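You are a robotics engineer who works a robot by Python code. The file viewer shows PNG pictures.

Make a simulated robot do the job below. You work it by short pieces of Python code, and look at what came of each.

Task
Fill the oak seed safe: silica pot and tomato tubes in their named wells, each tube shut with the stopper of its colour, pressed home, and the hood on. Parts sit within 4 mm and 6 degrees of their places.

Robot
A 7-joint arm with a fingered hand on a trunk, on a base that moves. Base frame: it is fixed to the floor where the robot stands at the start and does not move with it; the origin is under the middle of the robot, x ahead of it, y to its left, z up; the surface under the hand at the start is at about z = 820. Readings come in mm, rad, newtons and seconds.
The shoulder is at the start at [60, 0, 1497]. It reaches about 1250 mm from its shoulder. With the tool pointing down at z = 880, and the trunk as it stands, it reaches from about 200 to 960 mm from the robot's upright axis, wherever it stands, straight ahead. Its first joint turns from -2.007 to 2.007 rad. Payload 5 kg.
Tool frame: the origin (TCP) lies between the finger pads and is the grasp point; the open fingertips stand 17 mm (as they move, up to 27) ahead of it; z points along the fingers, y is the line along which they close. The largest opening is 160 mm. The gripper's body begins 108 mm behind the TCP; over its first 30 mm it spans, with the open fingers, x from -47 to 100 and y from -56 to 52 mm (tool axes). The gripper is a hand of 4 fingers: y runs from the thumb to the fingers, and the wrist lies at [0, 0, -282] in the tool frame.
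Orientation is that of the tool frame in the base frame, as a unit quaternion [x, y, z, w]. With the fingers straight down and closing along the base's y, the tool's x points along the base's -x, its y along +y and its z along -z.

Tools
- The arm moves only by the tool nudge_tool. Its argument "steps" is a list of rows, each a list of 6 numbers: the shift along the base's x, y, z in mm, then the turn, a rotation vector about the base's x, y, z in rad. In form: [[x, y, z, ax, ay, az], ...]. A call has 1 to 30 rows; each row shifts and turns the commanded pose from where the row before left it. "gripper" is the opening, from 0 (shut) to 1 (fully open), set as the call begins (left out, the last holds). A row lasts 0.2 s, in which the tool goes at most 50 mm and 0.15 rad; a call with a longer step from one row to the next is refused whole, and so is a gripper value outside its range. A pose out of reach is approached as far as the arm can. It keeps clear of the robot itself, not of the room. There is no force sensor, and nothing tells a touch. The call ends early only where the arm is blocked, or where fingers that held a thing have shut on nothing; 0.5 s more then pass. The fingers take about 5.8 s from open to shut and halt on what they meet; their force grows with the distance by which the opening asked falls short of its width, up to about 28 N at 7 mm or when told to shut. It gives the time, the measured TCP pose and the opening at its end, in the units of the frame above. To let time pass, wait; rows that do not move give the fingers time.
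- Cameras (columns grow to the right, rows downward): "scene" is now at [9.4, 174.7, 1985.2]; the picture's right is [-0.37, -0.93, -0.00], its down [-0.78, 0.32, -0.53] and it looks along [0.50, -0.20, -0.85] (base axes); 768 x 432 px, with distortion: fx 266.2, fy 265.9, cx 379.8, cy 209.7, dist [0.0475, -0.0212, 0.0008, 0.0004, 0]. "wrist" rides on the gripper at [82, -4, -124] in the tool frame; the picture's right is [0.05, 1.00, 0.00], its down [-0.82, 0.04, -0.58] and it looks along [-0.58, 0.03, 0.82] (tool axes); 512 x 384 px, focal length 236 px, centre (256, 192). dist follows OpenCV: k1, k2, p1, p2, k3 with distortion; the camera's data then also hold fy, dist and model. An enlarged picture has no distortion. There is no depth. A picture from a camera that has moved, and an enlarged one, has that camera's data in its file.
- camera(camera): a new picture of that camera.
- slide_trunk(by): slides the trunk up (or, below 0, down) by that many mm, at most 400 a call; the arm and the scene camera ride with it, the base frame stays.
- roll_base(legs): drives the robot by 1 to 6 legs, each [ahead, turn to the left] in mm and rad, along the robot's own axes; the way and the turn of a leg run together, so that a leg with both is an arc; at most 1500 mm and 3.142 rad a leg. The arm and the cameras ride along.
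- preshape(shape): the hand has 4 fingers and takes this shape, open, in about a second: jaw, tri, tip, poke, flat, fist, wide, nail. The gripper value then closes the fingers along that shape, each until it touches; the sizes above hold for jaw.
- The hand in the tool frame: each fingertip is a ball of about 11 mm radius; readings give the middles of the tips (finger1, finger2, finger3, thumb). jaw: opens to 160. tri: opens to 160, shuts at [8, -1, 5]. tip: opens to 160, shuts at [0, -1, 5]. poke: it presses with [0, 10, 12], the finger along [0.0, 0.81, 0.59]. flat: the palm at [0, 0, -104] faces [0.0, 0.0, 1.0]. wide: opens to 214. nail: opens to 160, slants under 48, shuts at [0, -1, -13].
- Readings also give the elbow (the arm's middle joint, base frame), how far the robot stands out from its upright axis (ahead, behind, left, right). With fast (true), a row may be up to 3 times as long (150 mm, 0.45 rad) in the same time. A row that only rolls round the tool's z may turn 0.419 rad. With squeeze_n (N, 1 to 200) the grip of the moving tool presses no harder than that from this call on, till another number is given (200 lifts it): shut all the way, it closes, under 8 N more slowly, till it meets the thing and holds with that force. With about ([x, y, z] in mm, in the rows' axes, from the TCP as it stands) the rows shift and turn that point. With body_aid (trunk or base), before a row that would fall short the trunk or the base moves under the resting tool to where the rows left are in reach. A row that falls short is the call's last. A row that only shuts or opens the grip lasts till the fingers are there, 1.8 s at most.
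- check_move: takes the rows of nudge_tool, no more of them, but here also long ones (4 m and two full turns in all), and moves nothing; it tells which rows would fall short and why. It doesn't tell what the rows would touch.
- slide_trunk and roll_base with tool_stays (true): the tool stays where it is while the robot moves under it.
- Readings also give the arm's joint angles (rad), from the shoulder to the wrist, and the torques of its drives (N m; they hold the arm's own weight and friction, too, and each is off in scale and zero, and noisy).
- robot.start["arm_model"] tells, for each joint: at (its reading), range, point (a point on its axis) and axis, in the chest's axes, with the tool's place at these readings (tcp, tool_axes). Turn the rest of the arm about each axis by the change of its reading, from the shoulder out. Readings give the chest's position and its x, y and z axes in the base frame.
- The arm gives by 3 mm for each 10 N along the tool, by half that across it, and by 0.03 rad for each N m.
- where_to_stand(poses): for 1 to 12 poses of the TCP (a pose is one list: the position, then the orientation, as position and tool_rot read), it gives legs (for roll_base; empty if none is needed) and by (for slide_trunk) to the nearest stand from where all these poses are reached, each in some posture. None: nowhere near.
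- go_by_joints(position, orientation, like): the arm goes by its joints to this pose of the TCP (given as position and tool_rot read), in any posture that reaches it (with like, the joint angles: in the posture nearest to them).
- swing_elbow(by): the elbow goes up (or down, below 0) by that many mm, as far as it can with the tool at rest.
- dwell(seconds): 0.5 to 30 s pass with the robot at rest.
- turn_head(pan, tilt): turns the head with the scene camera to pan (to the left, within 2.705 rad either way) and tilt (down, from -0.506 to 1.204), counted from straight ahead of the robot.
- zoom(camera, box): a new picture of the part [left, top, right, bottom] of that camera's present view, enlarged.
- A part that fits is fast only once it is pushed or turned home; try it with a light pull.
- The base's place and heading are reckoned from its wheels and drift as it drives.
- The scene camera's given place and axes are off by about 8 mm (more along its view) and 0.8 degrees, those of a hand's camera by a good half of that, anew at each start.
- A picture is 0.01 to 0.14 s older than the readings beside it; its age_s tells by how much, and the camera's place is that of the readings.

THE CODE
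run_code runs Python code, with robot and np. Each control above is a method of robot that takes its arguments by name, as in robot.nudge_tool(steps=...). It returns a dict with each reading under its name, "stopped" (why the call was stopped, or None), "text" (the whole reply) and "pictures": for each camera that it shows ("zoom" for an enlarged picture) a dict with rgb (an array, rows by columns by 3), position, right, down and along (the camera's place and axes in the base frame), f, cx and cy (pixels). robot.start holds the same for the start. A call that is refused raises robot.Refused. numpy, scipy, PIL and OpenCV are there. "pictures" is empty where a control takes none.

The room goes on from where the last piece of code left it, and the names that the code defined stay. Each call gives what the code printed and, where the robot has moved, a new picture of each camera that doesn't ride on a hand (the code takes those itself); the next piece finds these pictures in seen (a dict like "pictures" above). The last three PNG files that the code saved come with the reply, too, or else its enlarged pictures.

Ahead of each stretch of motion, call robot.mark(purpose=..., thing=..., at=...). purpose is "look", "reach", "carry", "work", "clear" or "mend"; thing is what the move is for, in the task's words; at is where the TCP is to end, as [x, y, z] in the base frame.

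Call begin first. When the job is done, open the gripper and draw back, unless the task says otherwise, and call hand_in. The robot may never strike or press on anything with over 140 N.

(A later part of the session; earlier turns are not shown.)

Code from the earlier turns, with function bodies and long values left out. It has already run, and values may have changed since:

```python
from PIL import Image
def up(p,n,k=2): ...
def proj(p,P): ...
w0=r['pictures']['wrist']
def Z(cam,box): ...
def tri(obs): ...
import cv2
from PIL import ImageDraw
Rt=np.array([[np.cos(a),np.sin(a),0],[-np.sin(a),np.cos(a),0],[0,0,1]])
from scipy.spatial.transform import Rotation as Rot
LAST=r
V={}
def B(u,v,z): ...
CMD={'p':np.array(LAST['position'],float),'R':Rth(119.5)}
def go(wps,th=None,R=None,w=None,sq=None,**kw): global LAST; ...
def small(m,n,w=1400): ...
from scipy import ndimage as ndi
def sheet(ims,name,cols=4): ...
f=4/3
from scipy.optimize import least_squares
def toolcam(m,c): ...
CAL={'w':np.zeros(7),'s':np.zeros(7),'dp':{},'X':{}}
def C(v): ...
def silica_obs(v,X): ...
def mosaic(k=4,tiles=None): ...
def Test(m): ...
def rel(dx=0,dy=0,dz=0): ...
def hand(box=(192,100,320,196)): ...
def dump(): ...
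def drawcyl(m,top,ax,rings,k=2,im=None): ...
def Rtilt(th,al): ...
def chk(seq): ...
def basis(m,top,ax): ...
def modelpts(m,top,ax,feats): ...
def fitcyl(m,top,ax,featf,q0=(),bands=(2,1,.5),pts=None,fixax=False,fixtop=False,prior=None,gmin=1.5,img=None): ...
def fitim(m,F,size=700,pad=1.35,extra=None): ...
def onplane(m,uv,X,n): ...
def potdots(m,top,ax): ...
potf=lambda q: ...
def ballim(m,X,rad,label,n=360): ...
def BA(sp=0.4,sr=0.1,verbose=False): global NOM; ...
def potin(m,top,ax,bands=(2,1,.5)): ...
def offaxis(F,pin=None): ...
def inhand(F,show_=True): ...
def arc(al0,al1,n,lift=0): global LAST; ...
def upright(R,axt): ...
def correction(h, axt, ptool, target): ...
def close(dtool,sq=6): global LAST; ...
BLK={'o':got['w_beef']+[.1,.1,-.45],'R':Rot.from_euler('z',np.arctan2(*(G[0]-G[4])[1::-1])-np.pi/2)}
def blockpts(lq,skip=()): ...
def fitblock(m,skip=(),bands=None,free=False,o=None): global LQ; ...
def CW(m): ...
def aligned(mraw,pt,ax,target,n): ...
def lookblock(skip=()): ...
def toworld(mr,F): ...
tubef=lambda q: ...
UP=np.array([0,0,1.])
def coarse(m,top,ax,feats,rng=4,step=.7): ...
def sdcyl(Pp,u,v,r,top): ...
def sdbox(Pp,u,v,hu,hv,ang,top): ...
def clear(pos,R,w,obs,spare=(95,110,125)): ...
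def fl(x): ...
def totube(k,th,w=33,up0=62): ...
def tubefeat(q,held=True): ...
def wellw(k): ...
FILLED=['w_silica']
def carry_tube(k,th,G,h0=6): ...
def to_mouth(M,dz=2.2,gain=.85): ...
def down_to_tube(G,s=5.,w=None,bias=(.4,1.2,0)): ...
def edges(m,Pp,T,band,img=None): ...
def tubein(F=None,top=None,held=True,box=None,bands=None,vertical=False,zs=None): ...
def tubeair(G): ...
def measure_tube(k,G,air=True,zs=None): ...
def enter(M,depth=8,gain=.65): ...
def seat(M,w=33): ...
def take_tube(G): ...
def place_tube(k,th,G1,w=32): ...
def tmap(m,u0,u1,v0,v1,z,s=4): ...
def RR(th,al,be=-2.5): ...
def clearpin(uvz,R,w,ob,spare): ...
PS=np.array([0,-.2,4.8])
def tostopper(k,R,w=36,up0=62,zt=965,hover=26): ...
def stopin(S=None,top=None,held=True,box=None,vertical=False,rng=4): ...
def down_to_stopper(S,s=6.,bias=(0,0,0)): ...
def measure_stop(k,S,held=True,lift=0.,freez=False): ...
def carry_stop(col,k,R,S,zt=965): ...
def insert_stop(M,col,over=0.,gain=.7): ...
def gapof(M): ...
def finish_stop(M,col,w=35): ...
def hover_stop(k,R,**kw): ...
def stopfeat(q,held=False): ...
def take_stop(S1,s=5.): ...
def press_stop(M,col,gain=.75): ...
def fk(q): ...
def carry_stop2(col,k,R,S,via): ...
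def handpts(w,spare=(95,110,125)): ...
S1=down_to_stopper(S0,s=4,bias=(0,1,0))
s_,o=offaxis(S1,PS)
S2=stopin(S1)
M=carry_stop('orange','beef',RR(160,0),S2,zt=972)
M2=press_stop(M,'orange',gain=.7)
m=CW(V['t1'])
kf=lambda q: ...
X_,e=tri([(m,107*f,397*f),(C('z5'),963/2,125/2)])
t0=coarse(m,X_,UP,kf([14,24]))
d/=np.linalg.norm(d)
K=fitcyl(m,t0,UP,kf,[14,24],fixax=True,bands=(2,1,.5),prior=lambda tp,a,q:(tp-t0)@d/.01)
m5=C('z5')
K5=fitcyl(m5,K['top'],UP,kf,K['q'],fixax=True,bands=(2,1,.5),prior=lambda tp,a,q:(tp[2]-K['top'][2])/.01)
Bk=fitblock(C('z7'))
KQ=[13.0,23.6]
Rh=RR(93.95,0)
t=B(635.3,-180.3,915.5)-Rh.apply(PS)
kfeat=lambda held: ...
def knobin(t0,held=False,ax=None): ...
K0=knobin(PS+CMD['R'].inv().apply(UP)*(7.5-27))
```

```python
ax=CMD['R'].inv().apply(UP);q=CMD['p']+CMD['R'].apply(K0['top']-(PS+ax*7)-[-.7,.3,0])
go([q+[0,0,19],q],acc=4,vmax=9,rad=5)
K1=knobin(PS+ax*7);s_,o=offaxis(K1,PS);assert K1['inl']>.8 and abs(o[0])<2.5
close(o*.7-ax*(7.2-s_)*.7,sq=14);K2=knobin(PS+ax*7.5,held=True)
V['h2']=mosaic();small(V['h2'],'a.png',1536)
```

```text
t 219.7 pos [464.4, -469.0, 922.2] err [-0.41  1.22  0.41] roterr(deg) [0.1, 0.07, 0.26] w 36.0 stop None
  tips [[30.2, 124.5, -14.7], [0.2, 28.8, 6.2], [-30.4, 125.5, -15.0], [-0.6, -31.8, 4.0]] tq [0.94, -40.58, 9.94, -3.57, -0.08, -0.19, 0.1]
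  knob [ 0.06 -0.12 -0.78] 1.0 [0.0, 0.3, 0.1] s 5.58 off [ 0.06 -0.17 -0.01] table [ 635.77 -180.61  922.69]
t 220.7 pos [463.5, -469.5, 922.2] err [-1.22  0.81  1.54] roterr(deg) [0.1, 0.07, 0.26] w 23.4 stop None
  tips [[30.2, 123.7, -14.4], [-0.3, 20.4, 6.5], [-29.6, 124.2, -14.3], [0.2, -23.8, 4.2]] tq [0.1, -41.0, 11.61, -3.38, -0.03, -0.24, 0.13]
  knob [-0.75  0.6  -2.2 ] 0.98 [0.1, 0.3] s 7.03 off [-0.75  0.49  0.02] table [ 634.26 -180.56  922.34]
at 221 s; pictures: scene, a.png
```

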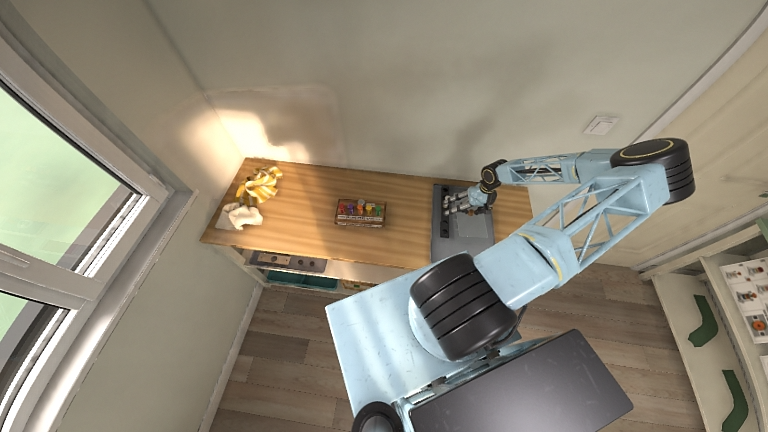

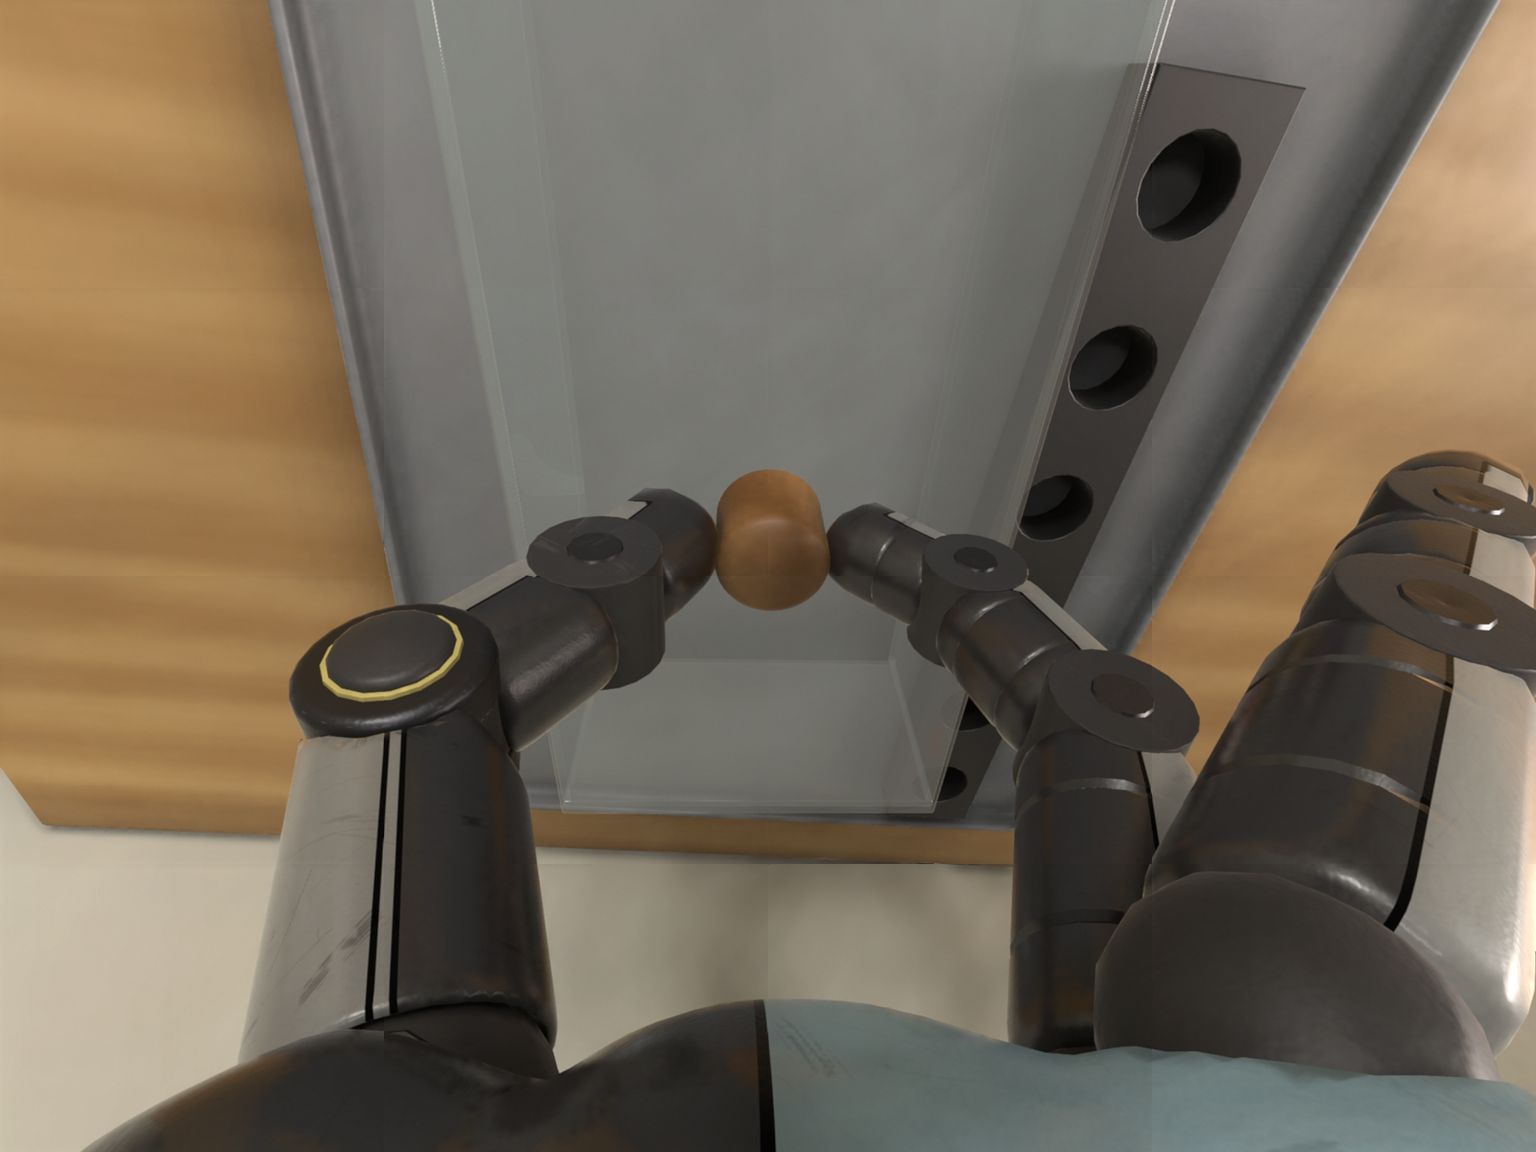

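```python
def hoodframe(K,R):
    z=R.inv().apply(UP);x=np.array([1.,0,0]);x-=z*(x@z);x/=np.linalg.norm(x);return K['top']-z*KQ[1],Rot.from_matrix(np.stack([x,np.cross(z,x),z],1))
HO,HR=hoodframe(K2,CMD['R'])
def strip(mt,o,R,a,b,dirn,half=8,s=12,n=500):
    a,b,dirn=map(np.array,(a,b,dirn));L_=np.linspace(0,1,n)[None,:,None];k=((np.arange(2*half*s)+.5)/s-half)[:,None,None]
    Pp=(a+(b-a)*L_+k*dirn);uv=(proj(mt,o+Pp@R.as_matrix().T)-.5).astype(np.float32)
    return cv2.remap(mt['rgb'].astype(np.float32).mean(2),uv[...,0],uv[...,1],cv2.INTER_CUBIC)
HE={'topA':((90,65,0),(-120,65,0),(0,1,0)),'topB':((90,-65,0),(-120,-65,0),(0,-1,0)),'topF':((-120,-70,0),(-120,70,0),(-1,0,0)),
    'botA':((95,62,-76),(-117,62,-76),(0,1,0)),'botB':((95,-62,-76),(-117,-62,-76),(0,-1,0)),'botF':((-117,-70,-76),(-117,70,-76),(-1,0,0))}
def strips(mt,o,R,name):
    ims=[]
    for k,(a,b,d) in HE.items():
        g=ndi.uniform_filter1d(strip(mt,o,R,a,b,d),9,axis=1);g=ndi.gaussian_filter1d(g,2,axis=0,order=1)
        im=Image.fromarray(np.clip(128+g*160,0,255).astype(np.uint8)).convert('RGB');dr=ImageDraw.Draw(im)
        for x in range(0,500,25): dr.point([x,96],fill='red');dr.point([x+1,96],fill='red')
        dr.text((3,3),k,fill='cyan');dr.rectangle([0,0,499,191],outline='blue');ims.append(im)
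    sheet(ims,name,3)
mt2=toolcam(V['h2'],CAL['w']);strips(mt2,HO,HR,'a.png')
```

```text
at 221 s; pictures: a.png
```

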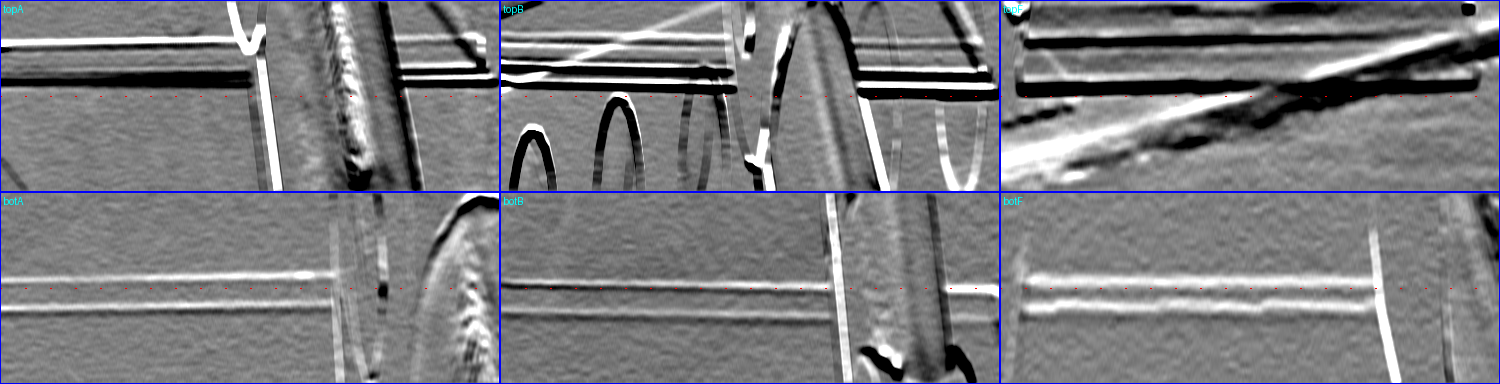

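```python
SEG=[]
for sg in (1,-1):
    for x0,x1 in ((88,60),(60,32),(32,4),(-88,-112)): SEG.append(('t',(x0,sg*64.1,0),(x1,sg*64.1,0),(0,sg,0)))
    for x0,x1 in ((95,62),(62,30),(30,0),(0,-30)): SEG.append(('b',(x0,sg*62.65,-76),(x1,sg*62.65,-76),(0,sg,0)))
for y0,y1 in ((-58,-25),(-25,0),(0,28)):
    SEG.append(('t',(-119.2,y0,0),(-119.2,y1,0),(-1,0,0)));SEG.append(('b',(-117.55,y0,-76),(-117.55,y1,-76),(-1,0,0)))
def fithood(m,o,R,knob=None,bands=(5,2.5,1,.6),segs=None,quiet=False):
    img=m['rgb'][...,2].astype(np.float32);o=np.array(o,float);segs=segs or SEG;k=np.arange(-9,9.01,.1)
    for bnd in bands:
        ob_=[]
        for ty,a,b,d in segs:
            a,b,d=map(lambda z:np.array(z,float),(a,b,d));Pp=a+(b-a)*np.linspace(0,1,80)[None,:,None]+k[:,None,None]*d;uv=(proj(m,o+Pp@R.as_matrix().T)-.5).astype(np.float32)
            g=ndi.gaussian_filter1d(ndi.uniform_filter1d(cv2.remap(img,uv[...,0],uv[...,1],cv2.INTER_CUBIC),5,axis=1),2,axis=0,order=1);g=np.median(g,axis=1)
            if ty=='b': sc=np.sqrt(np.clip(np.roll(g,12),0,None)*np.clip(np.roll(g,-12),0,None))
            else:
                sc=np.clip(-g,0,None);sc[np.abs(k)>bnd]=0;p_=np.nonzero((sc>=np.roll(sc,1))&(sc>=np.roll(sc,-1))&(sc>.35*sc.max()))[0]
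                if len(p_): z=np.zeros_like(sc);z[p_[-1]]=sc[p_[-1]];sc=z
            sc[np.abs(k)>bnd]=0;j=sc.argmax()
            if sc[j]>.06:
                c=(a+b)/2;E=proj(m,o+R.apply(c+k[j]*d));t_=proj(m,o+R.apply(b))-proj(m,o+R.apply(a));n=np.array([-t_[1],t_[0]])/np.linalg.norm(t_)
                ob_.append((c,E,n/((proj(m,o+R.apply(c+d))-proj(m,o+R.apply(c)))@n)))
        c,E,n=map(np.array,zip(*ob_))
        def fun(x,raw=False):
            R2=Rot.from_rotvec(x[3:])*R;e=((proj(m,o+x[:3]+R2.apply(c))-E)*n).sum(1)
            if raw: return e
            s=.1+bnd*.1;out=np.sign(e)*np.sqrt(np.log1p((e/s)**2))
            return np.r_[out,x*1e-3] if knob is None else np.r_[out,(o+x[:3]+R2.apply([0,0,KQ[1]])-knob)/.4]
        S=least_squares(fun,np.zeros(6),x_scale=[1,1,1,.01,.01,.01]);e=fun(S.x,True);o=o+S.x[:3];R=Rot.from_rotvec(S.x[3:])*R
    if not quiet: print('  hood o',o,'edges',int((np.abs(e)<.25).sum()),'/',len(segs),'med',round(float(np.median(np.abs(e))),3))
    return o,R
o2,R2=fithood(mt2,HO,HR,K2['top']);print(o2-HO,(HR.inv()*R2).as_rotvec(degrees=True))
robot.mark(purpose='carry',thing='hood',at=fl(BLK['o']+BLK['R'].apply([13.8,0,87])))
go([rel(0,0,22)],acc=3,vmax=7)
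K3=knobin(K2['top'],held=True);V['h3']=mosaic();mt3=toolcam(V['h3'],CAL['w'])
o3,R3=fithood(mt3,o2,R2,K3['top']);print(o3-o2,(R2.inv()*R3).as_rotvec(degrees=True));strips(mt3,o3,R3,'a.png')
```

```text
hood o [-0.65 -0.15 21.48] edges 20 / 22 med 0.092
[0.11 0.28 0.11] [-0.05  0.09  0.17]
t 222.1 pos [463.5, -468.8, 943.6] err [-1.22  1.51  0.94] roterr(deg) [-0.01, 0.09, 0.23] w 23.0 stop None
  tips [[30.1, 95.1, 4.5], [0.1, 20.1, 5.5], [-30.2, 97.8, 2.8], [0.1, -23.3, 3.9]] tq [1.08, -41.65, 12.6, -3.37, 0.15, 0.05, 0.11]
  knob [-0.87  0.43 -2.81] 1.0 [0.1, 0.2] s 7.63 off [-0.87  0.29  0.01] table [ 635.51 -179.92  946.7 ]
  hood o [-0.9  -0.36 20.71] edges 17 / 22 med 0.067
[-0.25 -0.2  -0.77] [-0.04  0.09  0.03]
at 222 s; pictures: scene, a.png
```

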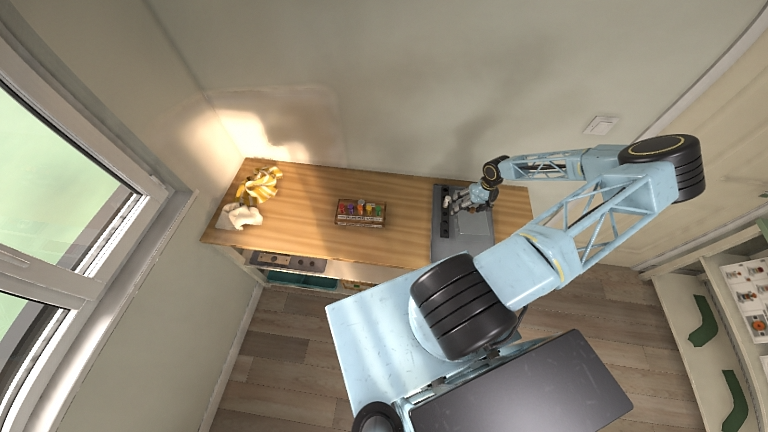

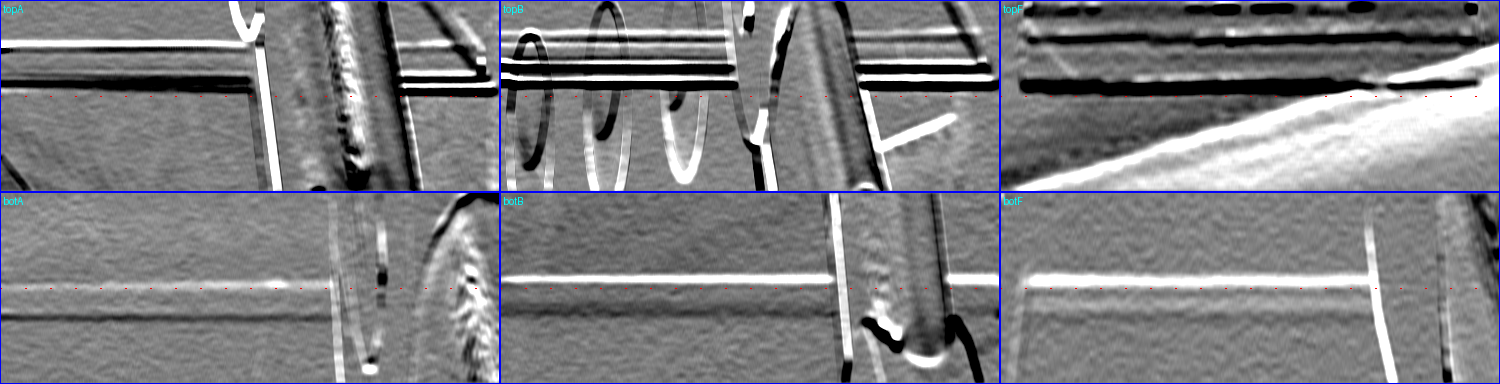

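```python
SEG=[]
for sg in (1,-1):
    for x0,x1 in ((88,60),(60,32),(32,4),(-88,-112)): SEG.append(('t',(x0,sg*64.1,0),(x1,sg*64.1,0),(0,sg,0)))
    for x0,x1 in ((95,62),(62,30),(30,0),(0,-30)): SEG.append(('t',(x0,sg*61.45,-76),(x1,sg*61.45,-76),(0,-sg,0)))
for y0,y1 in ((-58,-25),(-25,0),(0,28)):
    SEG.append(('t',(-119.2,y0,0),(-119.2,y1,0),(-1,0,0)));SEG.append(('t',(-116.35,y0,-76),(-116.35,y1,-76),(1,0,0)))
o3,R3=fithood(mt3,o3,R3,K3['top'],bands=(1.5,1,.6));print(o3-o2,(R2.inv()*R3).as_rotvec(degrees=True))
RB=Rot.from_euler('z',-90,degrees=True)   # hood frame in the block frame
Rg=BLK['R']*RB*R3.inv();mouth=o3+R3.apply([0,0,-76]);q=BLK['o']+BLK['R'].apply([13.85,0,7])-Rg.apply(mouth)+[1,-.5,0]
print((Rg*CMD['R'].inv()).as_rotvec(degrees=True),q)
p=CMD['p'];chk([([p[0],p[1],1042],CMD['R']),([q[0],q[1],1042],Rg),(q,Rg)])
go([[p[0],p[1],1042],[q[0],q[1],1044],q],R=Rg,rad=[22,18],vmax=34,acc=5,rotspan=(.17,.84))
def measure_hood(o,R,K):
    mr=mosaic();m=CW(mr);Bk=fitblock(m,tuple(FILLED));K=knobin(K['top'],held=True,ax=R.apply(UP));mt=toolcam(mr,CAL['w'])
    o1,R1=fithood(mt,o,R,K['top'],bands=(2,1,.6));print('  in-hand change',o1-o,(R.inv()*R1).as_rotvec(degrees=True))
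    p,Rw=Test(mr);Rw=Rot.from_matrix(Rw);mw=p+Rw.apply(o1+R1.apply([0,0,-76]));e=Bk['R'].inv().apply(mw-Bk['o'])-[13.85,0,0];er=(Bk['R'].inv()*Rw*R1*RB.inv()).as_rotvec(degrees=True)
    print('  => mouth-deck (block axes)',e,'rot',er);strips(mt,o1,R1,'b.png');small(mr,'a.png',1536)
    return dict(mr=mr,Bk=Bk,K=K,o=o1,R=R1,e=e,er=er,mw=mw)
H=measure_hood(o3,R3,K3)
```

```text
hood o [-0.72 -0.34 20.63] edges 20 / 22 med 0.067
[-0.08 -0.18 -0.85] [ 0.12  0.16 -0.02]
[-0.02  0.29 89.24] [701.62  -0.65 961.89]
every row is in reach
fingertips at the last pose, as now bent (base frame): [[602.0, 15.0, 963.0], [682.0, 9.0, 958.0], [626.0, 71.0, 964.0], [721.0, -10.0, 958.0]]
t 228.0 pos [700.4, 0.4, 961.6] err [-1.22  1.05 -0.29] roterr(deg) [0.21, -0.1, -0.1] w 23.0 stop None
  tips [[30.1, 95.1, 4.5], [0.1, 20.1, 5.5], [-30.5, 95.7, 3.7], [0.1, -23.3, 3.9]] tq [1.17, -41.4, 15.1, -1.35, 0.01, 0.09, 0.29]
  block [687.81   7.48 857.58] rot [0.17 0.02 0.05] inl 156 / 216 med 0.02
  knob [-0.54  0.44 -3.26] 1.0 [0.1, 0.2] s 8.08 off [-0.57  0.28  0.01] table [608.88 345.72 963.62]
  hood o [-0.59 -0.71 20.61] edges 17 / 22 med 0.087
  in-hand change [ 0.14 -0.37 -0.02] [-0.2  -0.26 -0.  ]
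  => mouth-deck (block axes) [ 0.29 -0.57  6.16] rot [-0.33 -0.13 -0.24]
at 228 s; pictures: scene, b.png, a.png
```

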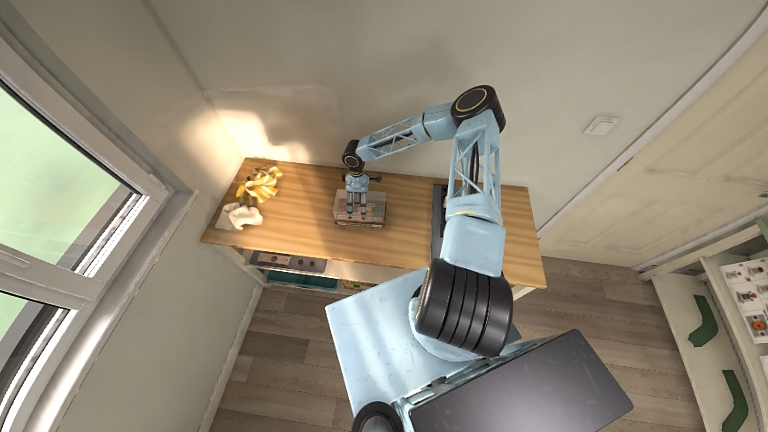

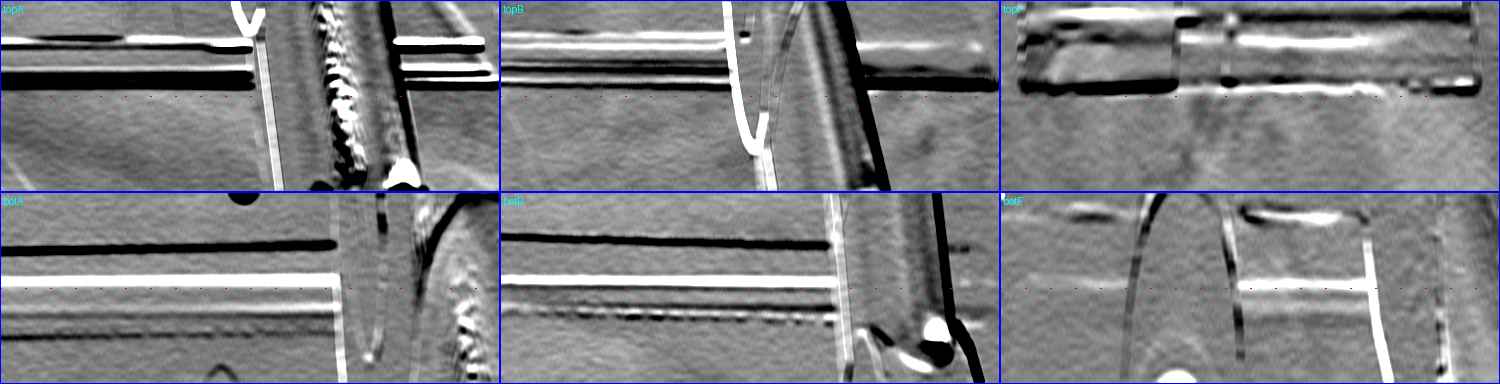

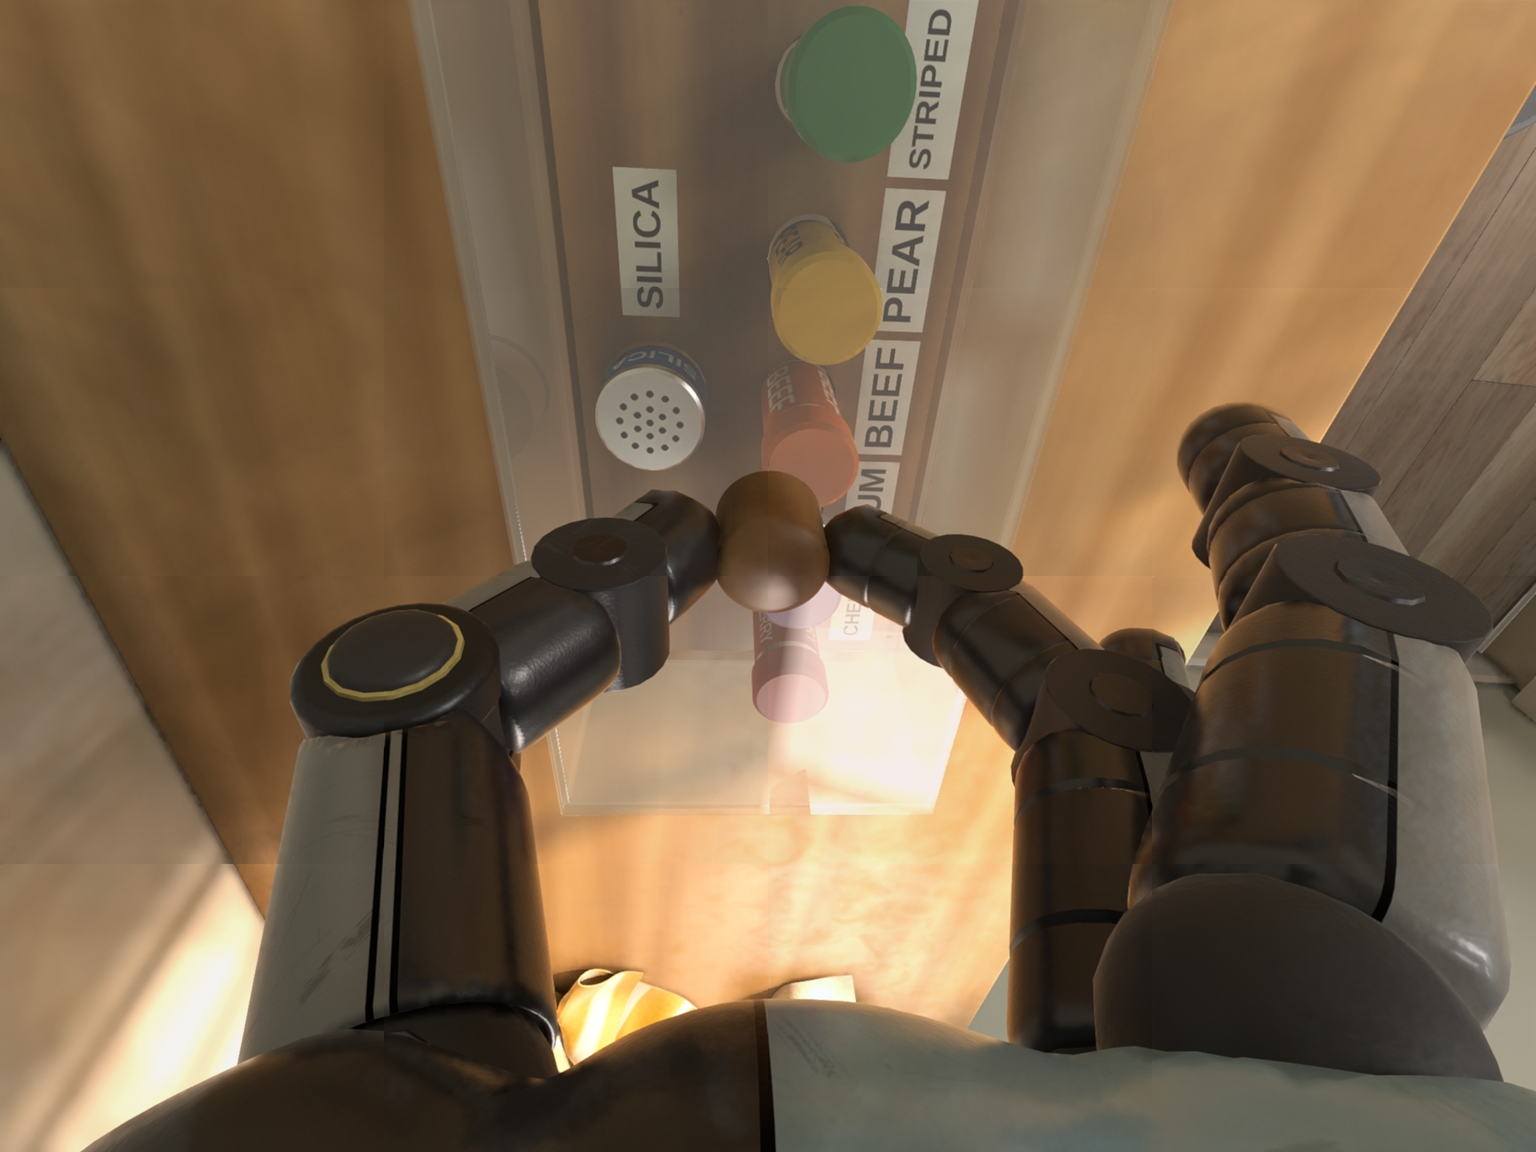

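```python
def hood_move(H,dz,gain=.7,rg=(.5,.5,.9)):
    Rb=H['Bk']['R'];dR=Rot.from_rotvec(Rb.apply(-np.radians(H['er'])*rg));p,_=Test(H['mr']);tg=H['mw']+Rb.apply([-gain*H['e'][0],-gain*H['e'][1],dz-H['e'][2]])
    return CMD['p']+(tg+dR.apply(p-H['mw'])-p),dR*CMD['R']
q,S=hood_move(H,2.0);go([q],R=S,acc=1.2,vmax=2)
H=measure_hood(H['o'],H['R'],H['K'])
```

```text
t 228.7 pos [700.2, -0.4, 958.4] err [-1.38  0.08  0.67] roterr(deg) [-0.11, -0.05, 0.17] w 23.0 stop None
  tips [[30.1, 95.1, 4.5], [0.1, 20.1, 5.5], [-30.5, 95.7, 3.7], [0.1, -23.3, 3.9]] tq [1.64, -41.4, 14.49, -1.92, -0.01, -0.12, 0.32]
  block [687.83   6.96 858.34] rot [0.29 0.16 0.  ] inl 149 / 216 med 0.03
  knob [-0.69  0.39 -3.14] 1.0 [0.1, 0.2] s 7.96 off [-0.69  0.26  0.01] table [609.91 345.34 961.24]
  hood o [-0.63 -0.72 20.64] edges 17 / 22 med 0.082
  in-hand change [-0.04 -0.01  0.03] [ 0.01  0.   -0.08]
  => mouth-deck (block axes) [ 0.73 -0.51  3.17] rot [-0.29 -0.15  0.21]
at 229 s; pictures: scene, b.png, a.png
```

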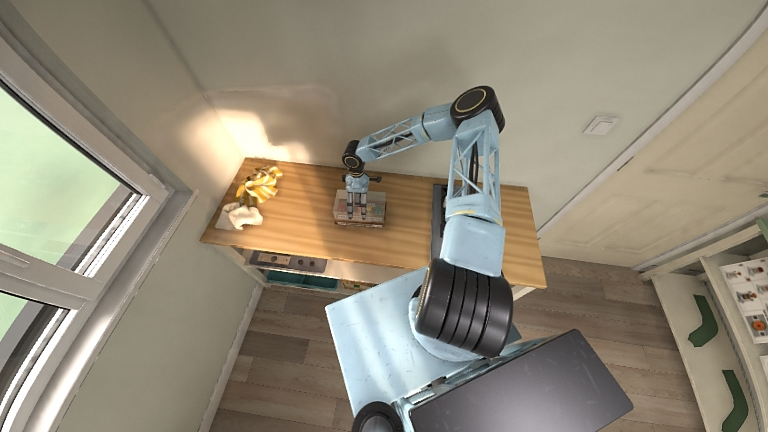

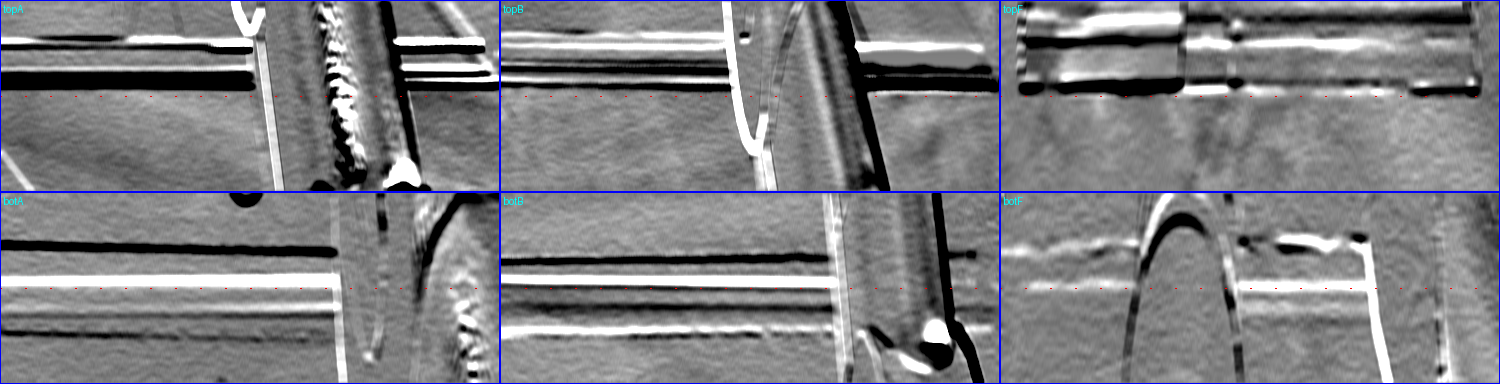

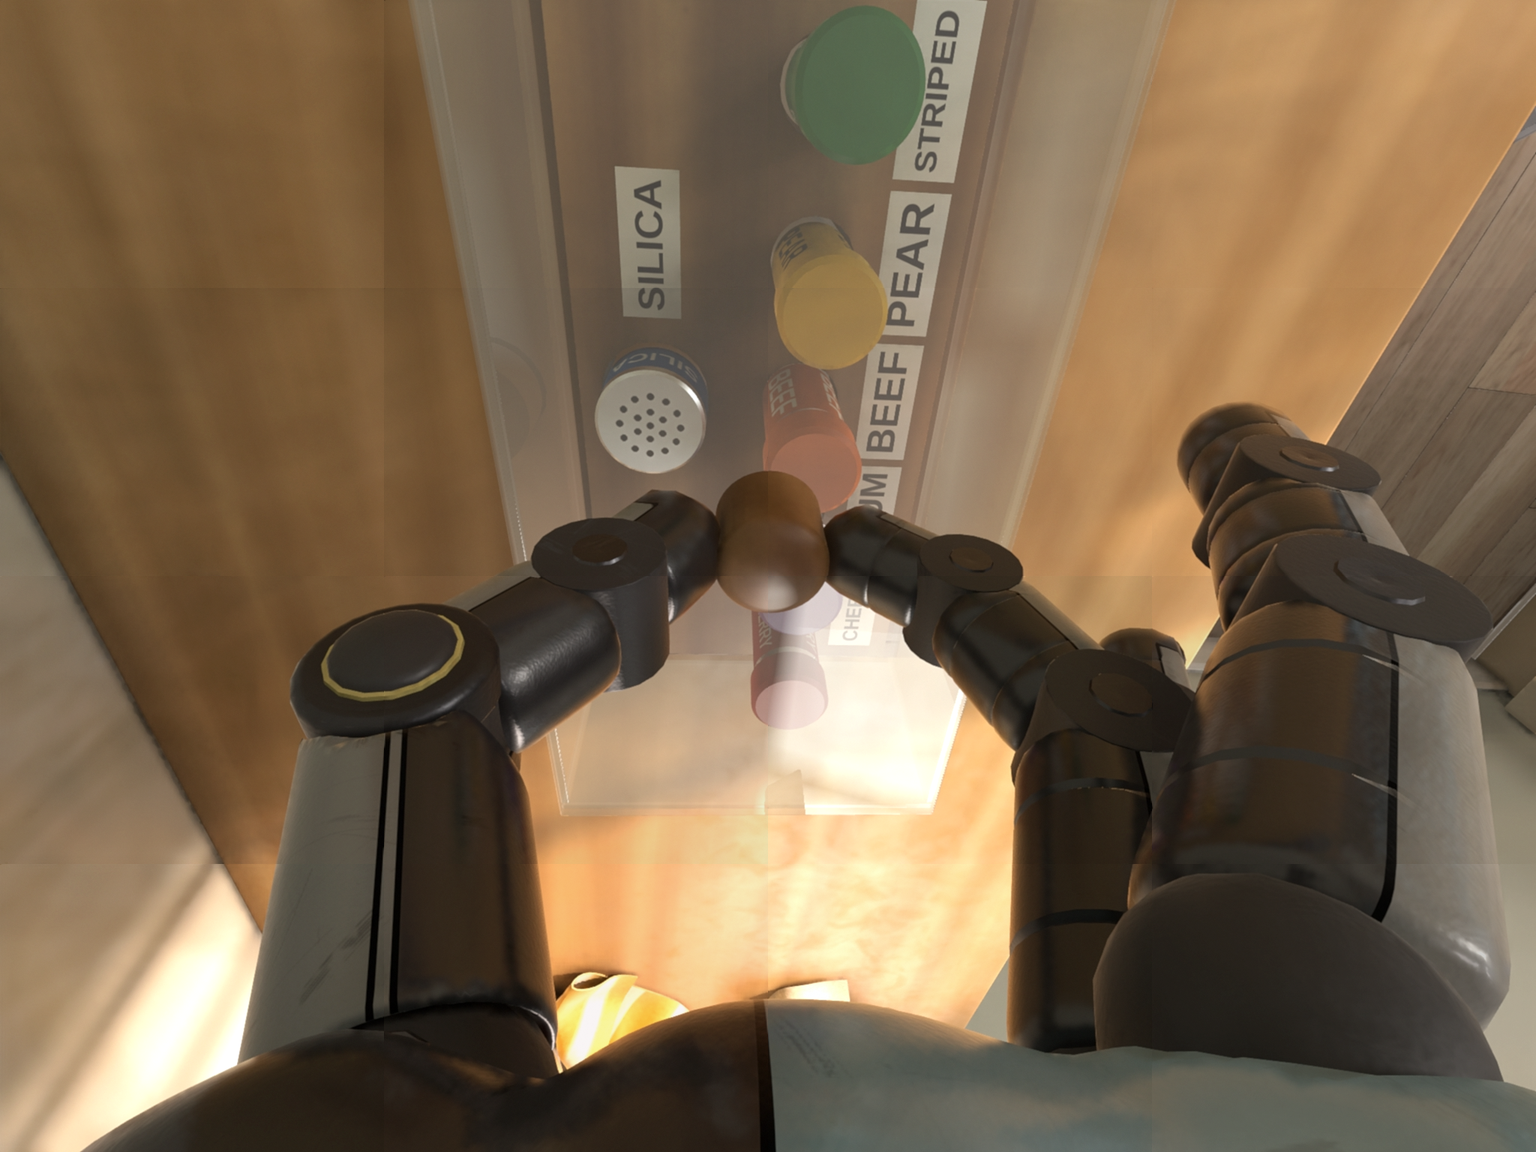

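```python
q,S=hood_move(H,2.2,gain=.9,rg=(.4,.4,.7));go([q,q-[0,0,6.2]],R=S,acc=1,vmax=1.5,rad=.3,rotspan=(0,.2))
H=measure_hood(H['o'],H['R'],H['K'])
```

```text
t 230.1 pos [699.3, 1.2, 951.1] err [-1.9   1.19  0.54] roterr(deg) [-0.24, -0.05, 0.31] w 23.0 stop None
  tips [[30.1, 95.1, 4.5], [0.1, 20.1, 5.5], [-30.5, 95.7, 3.7], [0.1, -23.3, 3.9]] tq [0.36, -42.19, 15.06, -1.87, 0.02, 0.07, 0.23]
  block [687.54   6.3  857.39] rot [0.06 0.1  0.05] inl 151 / 216 med 0.01
  knob [-0.68  0.39 -3.15] 1.0 [0.1, 0.2] s 7.97 off [-0.68  0.26  0.01] table [609.96 345.38 952.85]
  hood o [-0.52 -0.66 20.11] edges 15 / 22 med 0.096
  in-hand change [ 0.11  0.06 -0.53] [-0.22 -0.38 -0.01]
  => mouth-deck (block axes) [ 0.72 -0.6  -3.79] rot [-0.62  0.06  0.18]
at 230 s; pictures: scene, b.png, a.png
```

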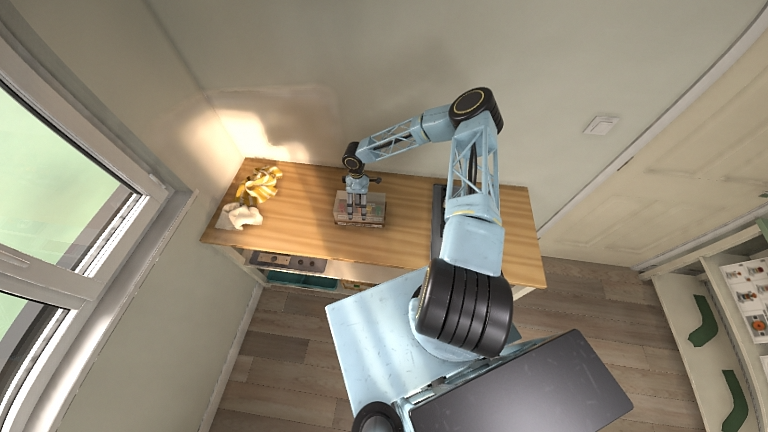

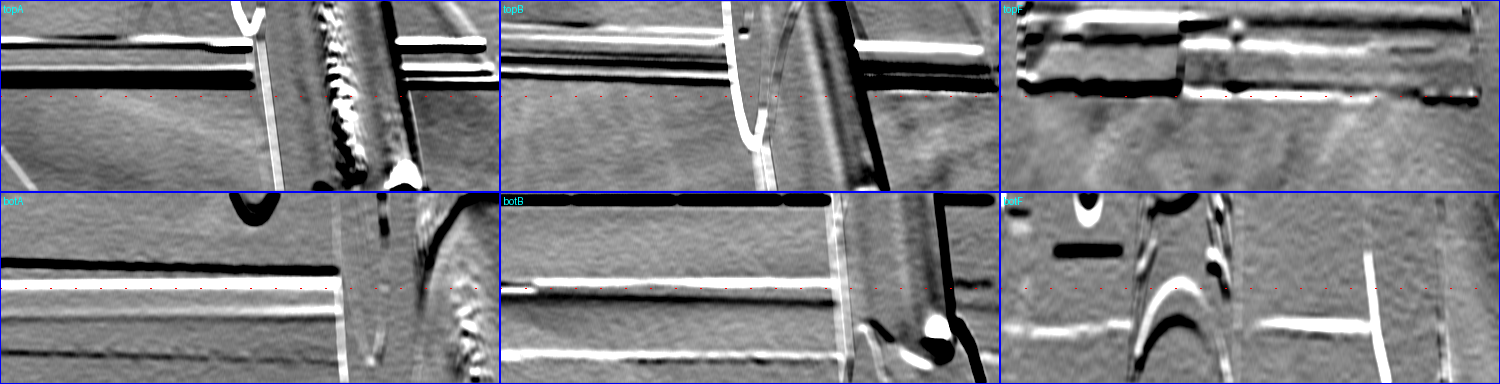

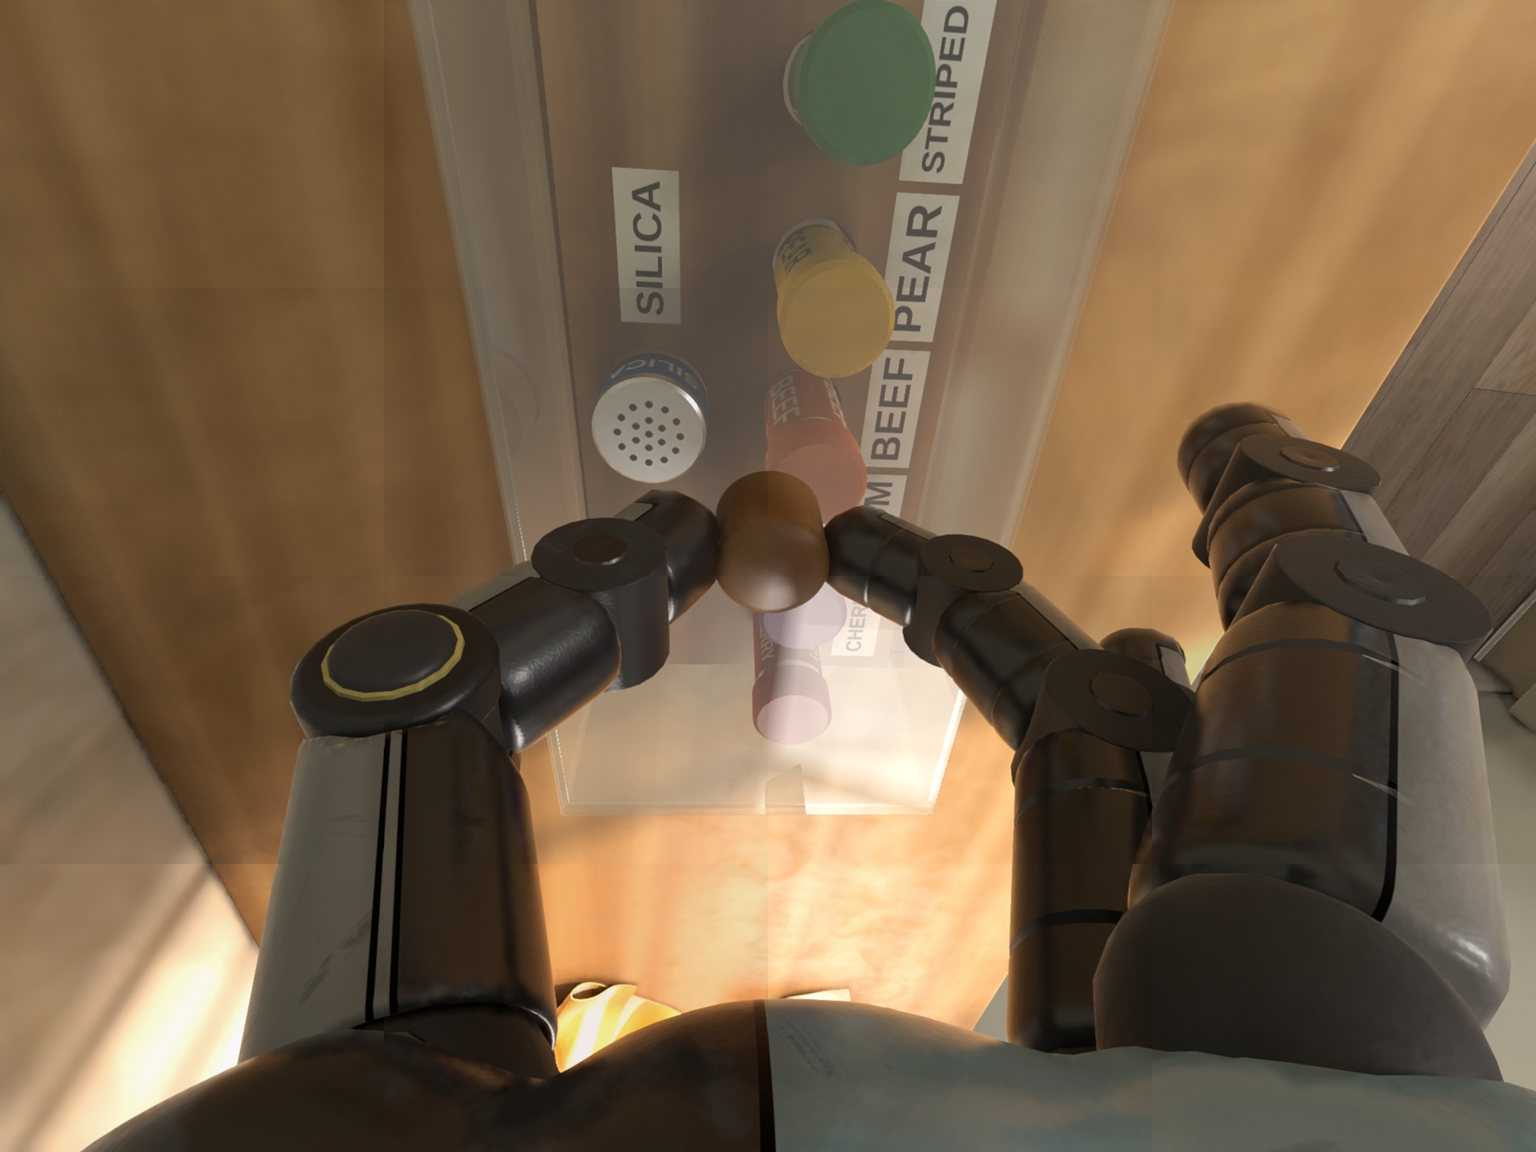

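```python
d=H['Bk']['R'].apply([-.5,.3,0])
robot.mark(purpose='work',thing='hood',at=fl(rel(d[0],d[1],-6)))
go([rel(d[0],d[1],-10)],acc=1,vmax=2)
H=measure_hood(H['o'],H['R'],H['K']);Kw=toworld(H['mr'],H['K']);print('knob top in block',H['Bk']['R'].inv().apply(Kw['top']-H['Bk']['o']))
up(Z('scene',[330,194,394,230]),'c.png',2)
```

```text
t 231.7 pos [700.1, 0.8, 945.7] err [-0.78  0.31  5.14] roterr(deg) [-0.2, -0.56, 0.15] w 23.6 stop None
  tips [[30.1, 95.1, 4.5], [0.1, 20.1, 5.5], [-30.5, 95.7, 3.7], [-1.0, -23.6, 3.4]] tq [-0.32, -33.7, 8.64, -1.53, 0.32, -0.52, 0.14]
  block [687.7    6.34 858.7 ] rot [0.11 0.1  0.13] inl 152 / 216 med 0.02
  knob [-0.85  0.59 -3.75] 1.0 [0.1, 0.3] s 8.57 off [-0.79  0.46  0.02] table [609.15 346.41 949.36]
  hood o [-0.56 -0.16 19.76] edges 15 / 22 med 0.101
  in-hand change [-0.04  0.5  -0.35] [0.52 0.26 0.03]
  => mouth-deck (block axes) [ 0.7   0.74 -8.81] rot [-0.3  -0.74  0.14]
knob top in block [13.61  1.49 90.7 ]
at 232 s; pictures: scene, b.png, a.png, c.png
```

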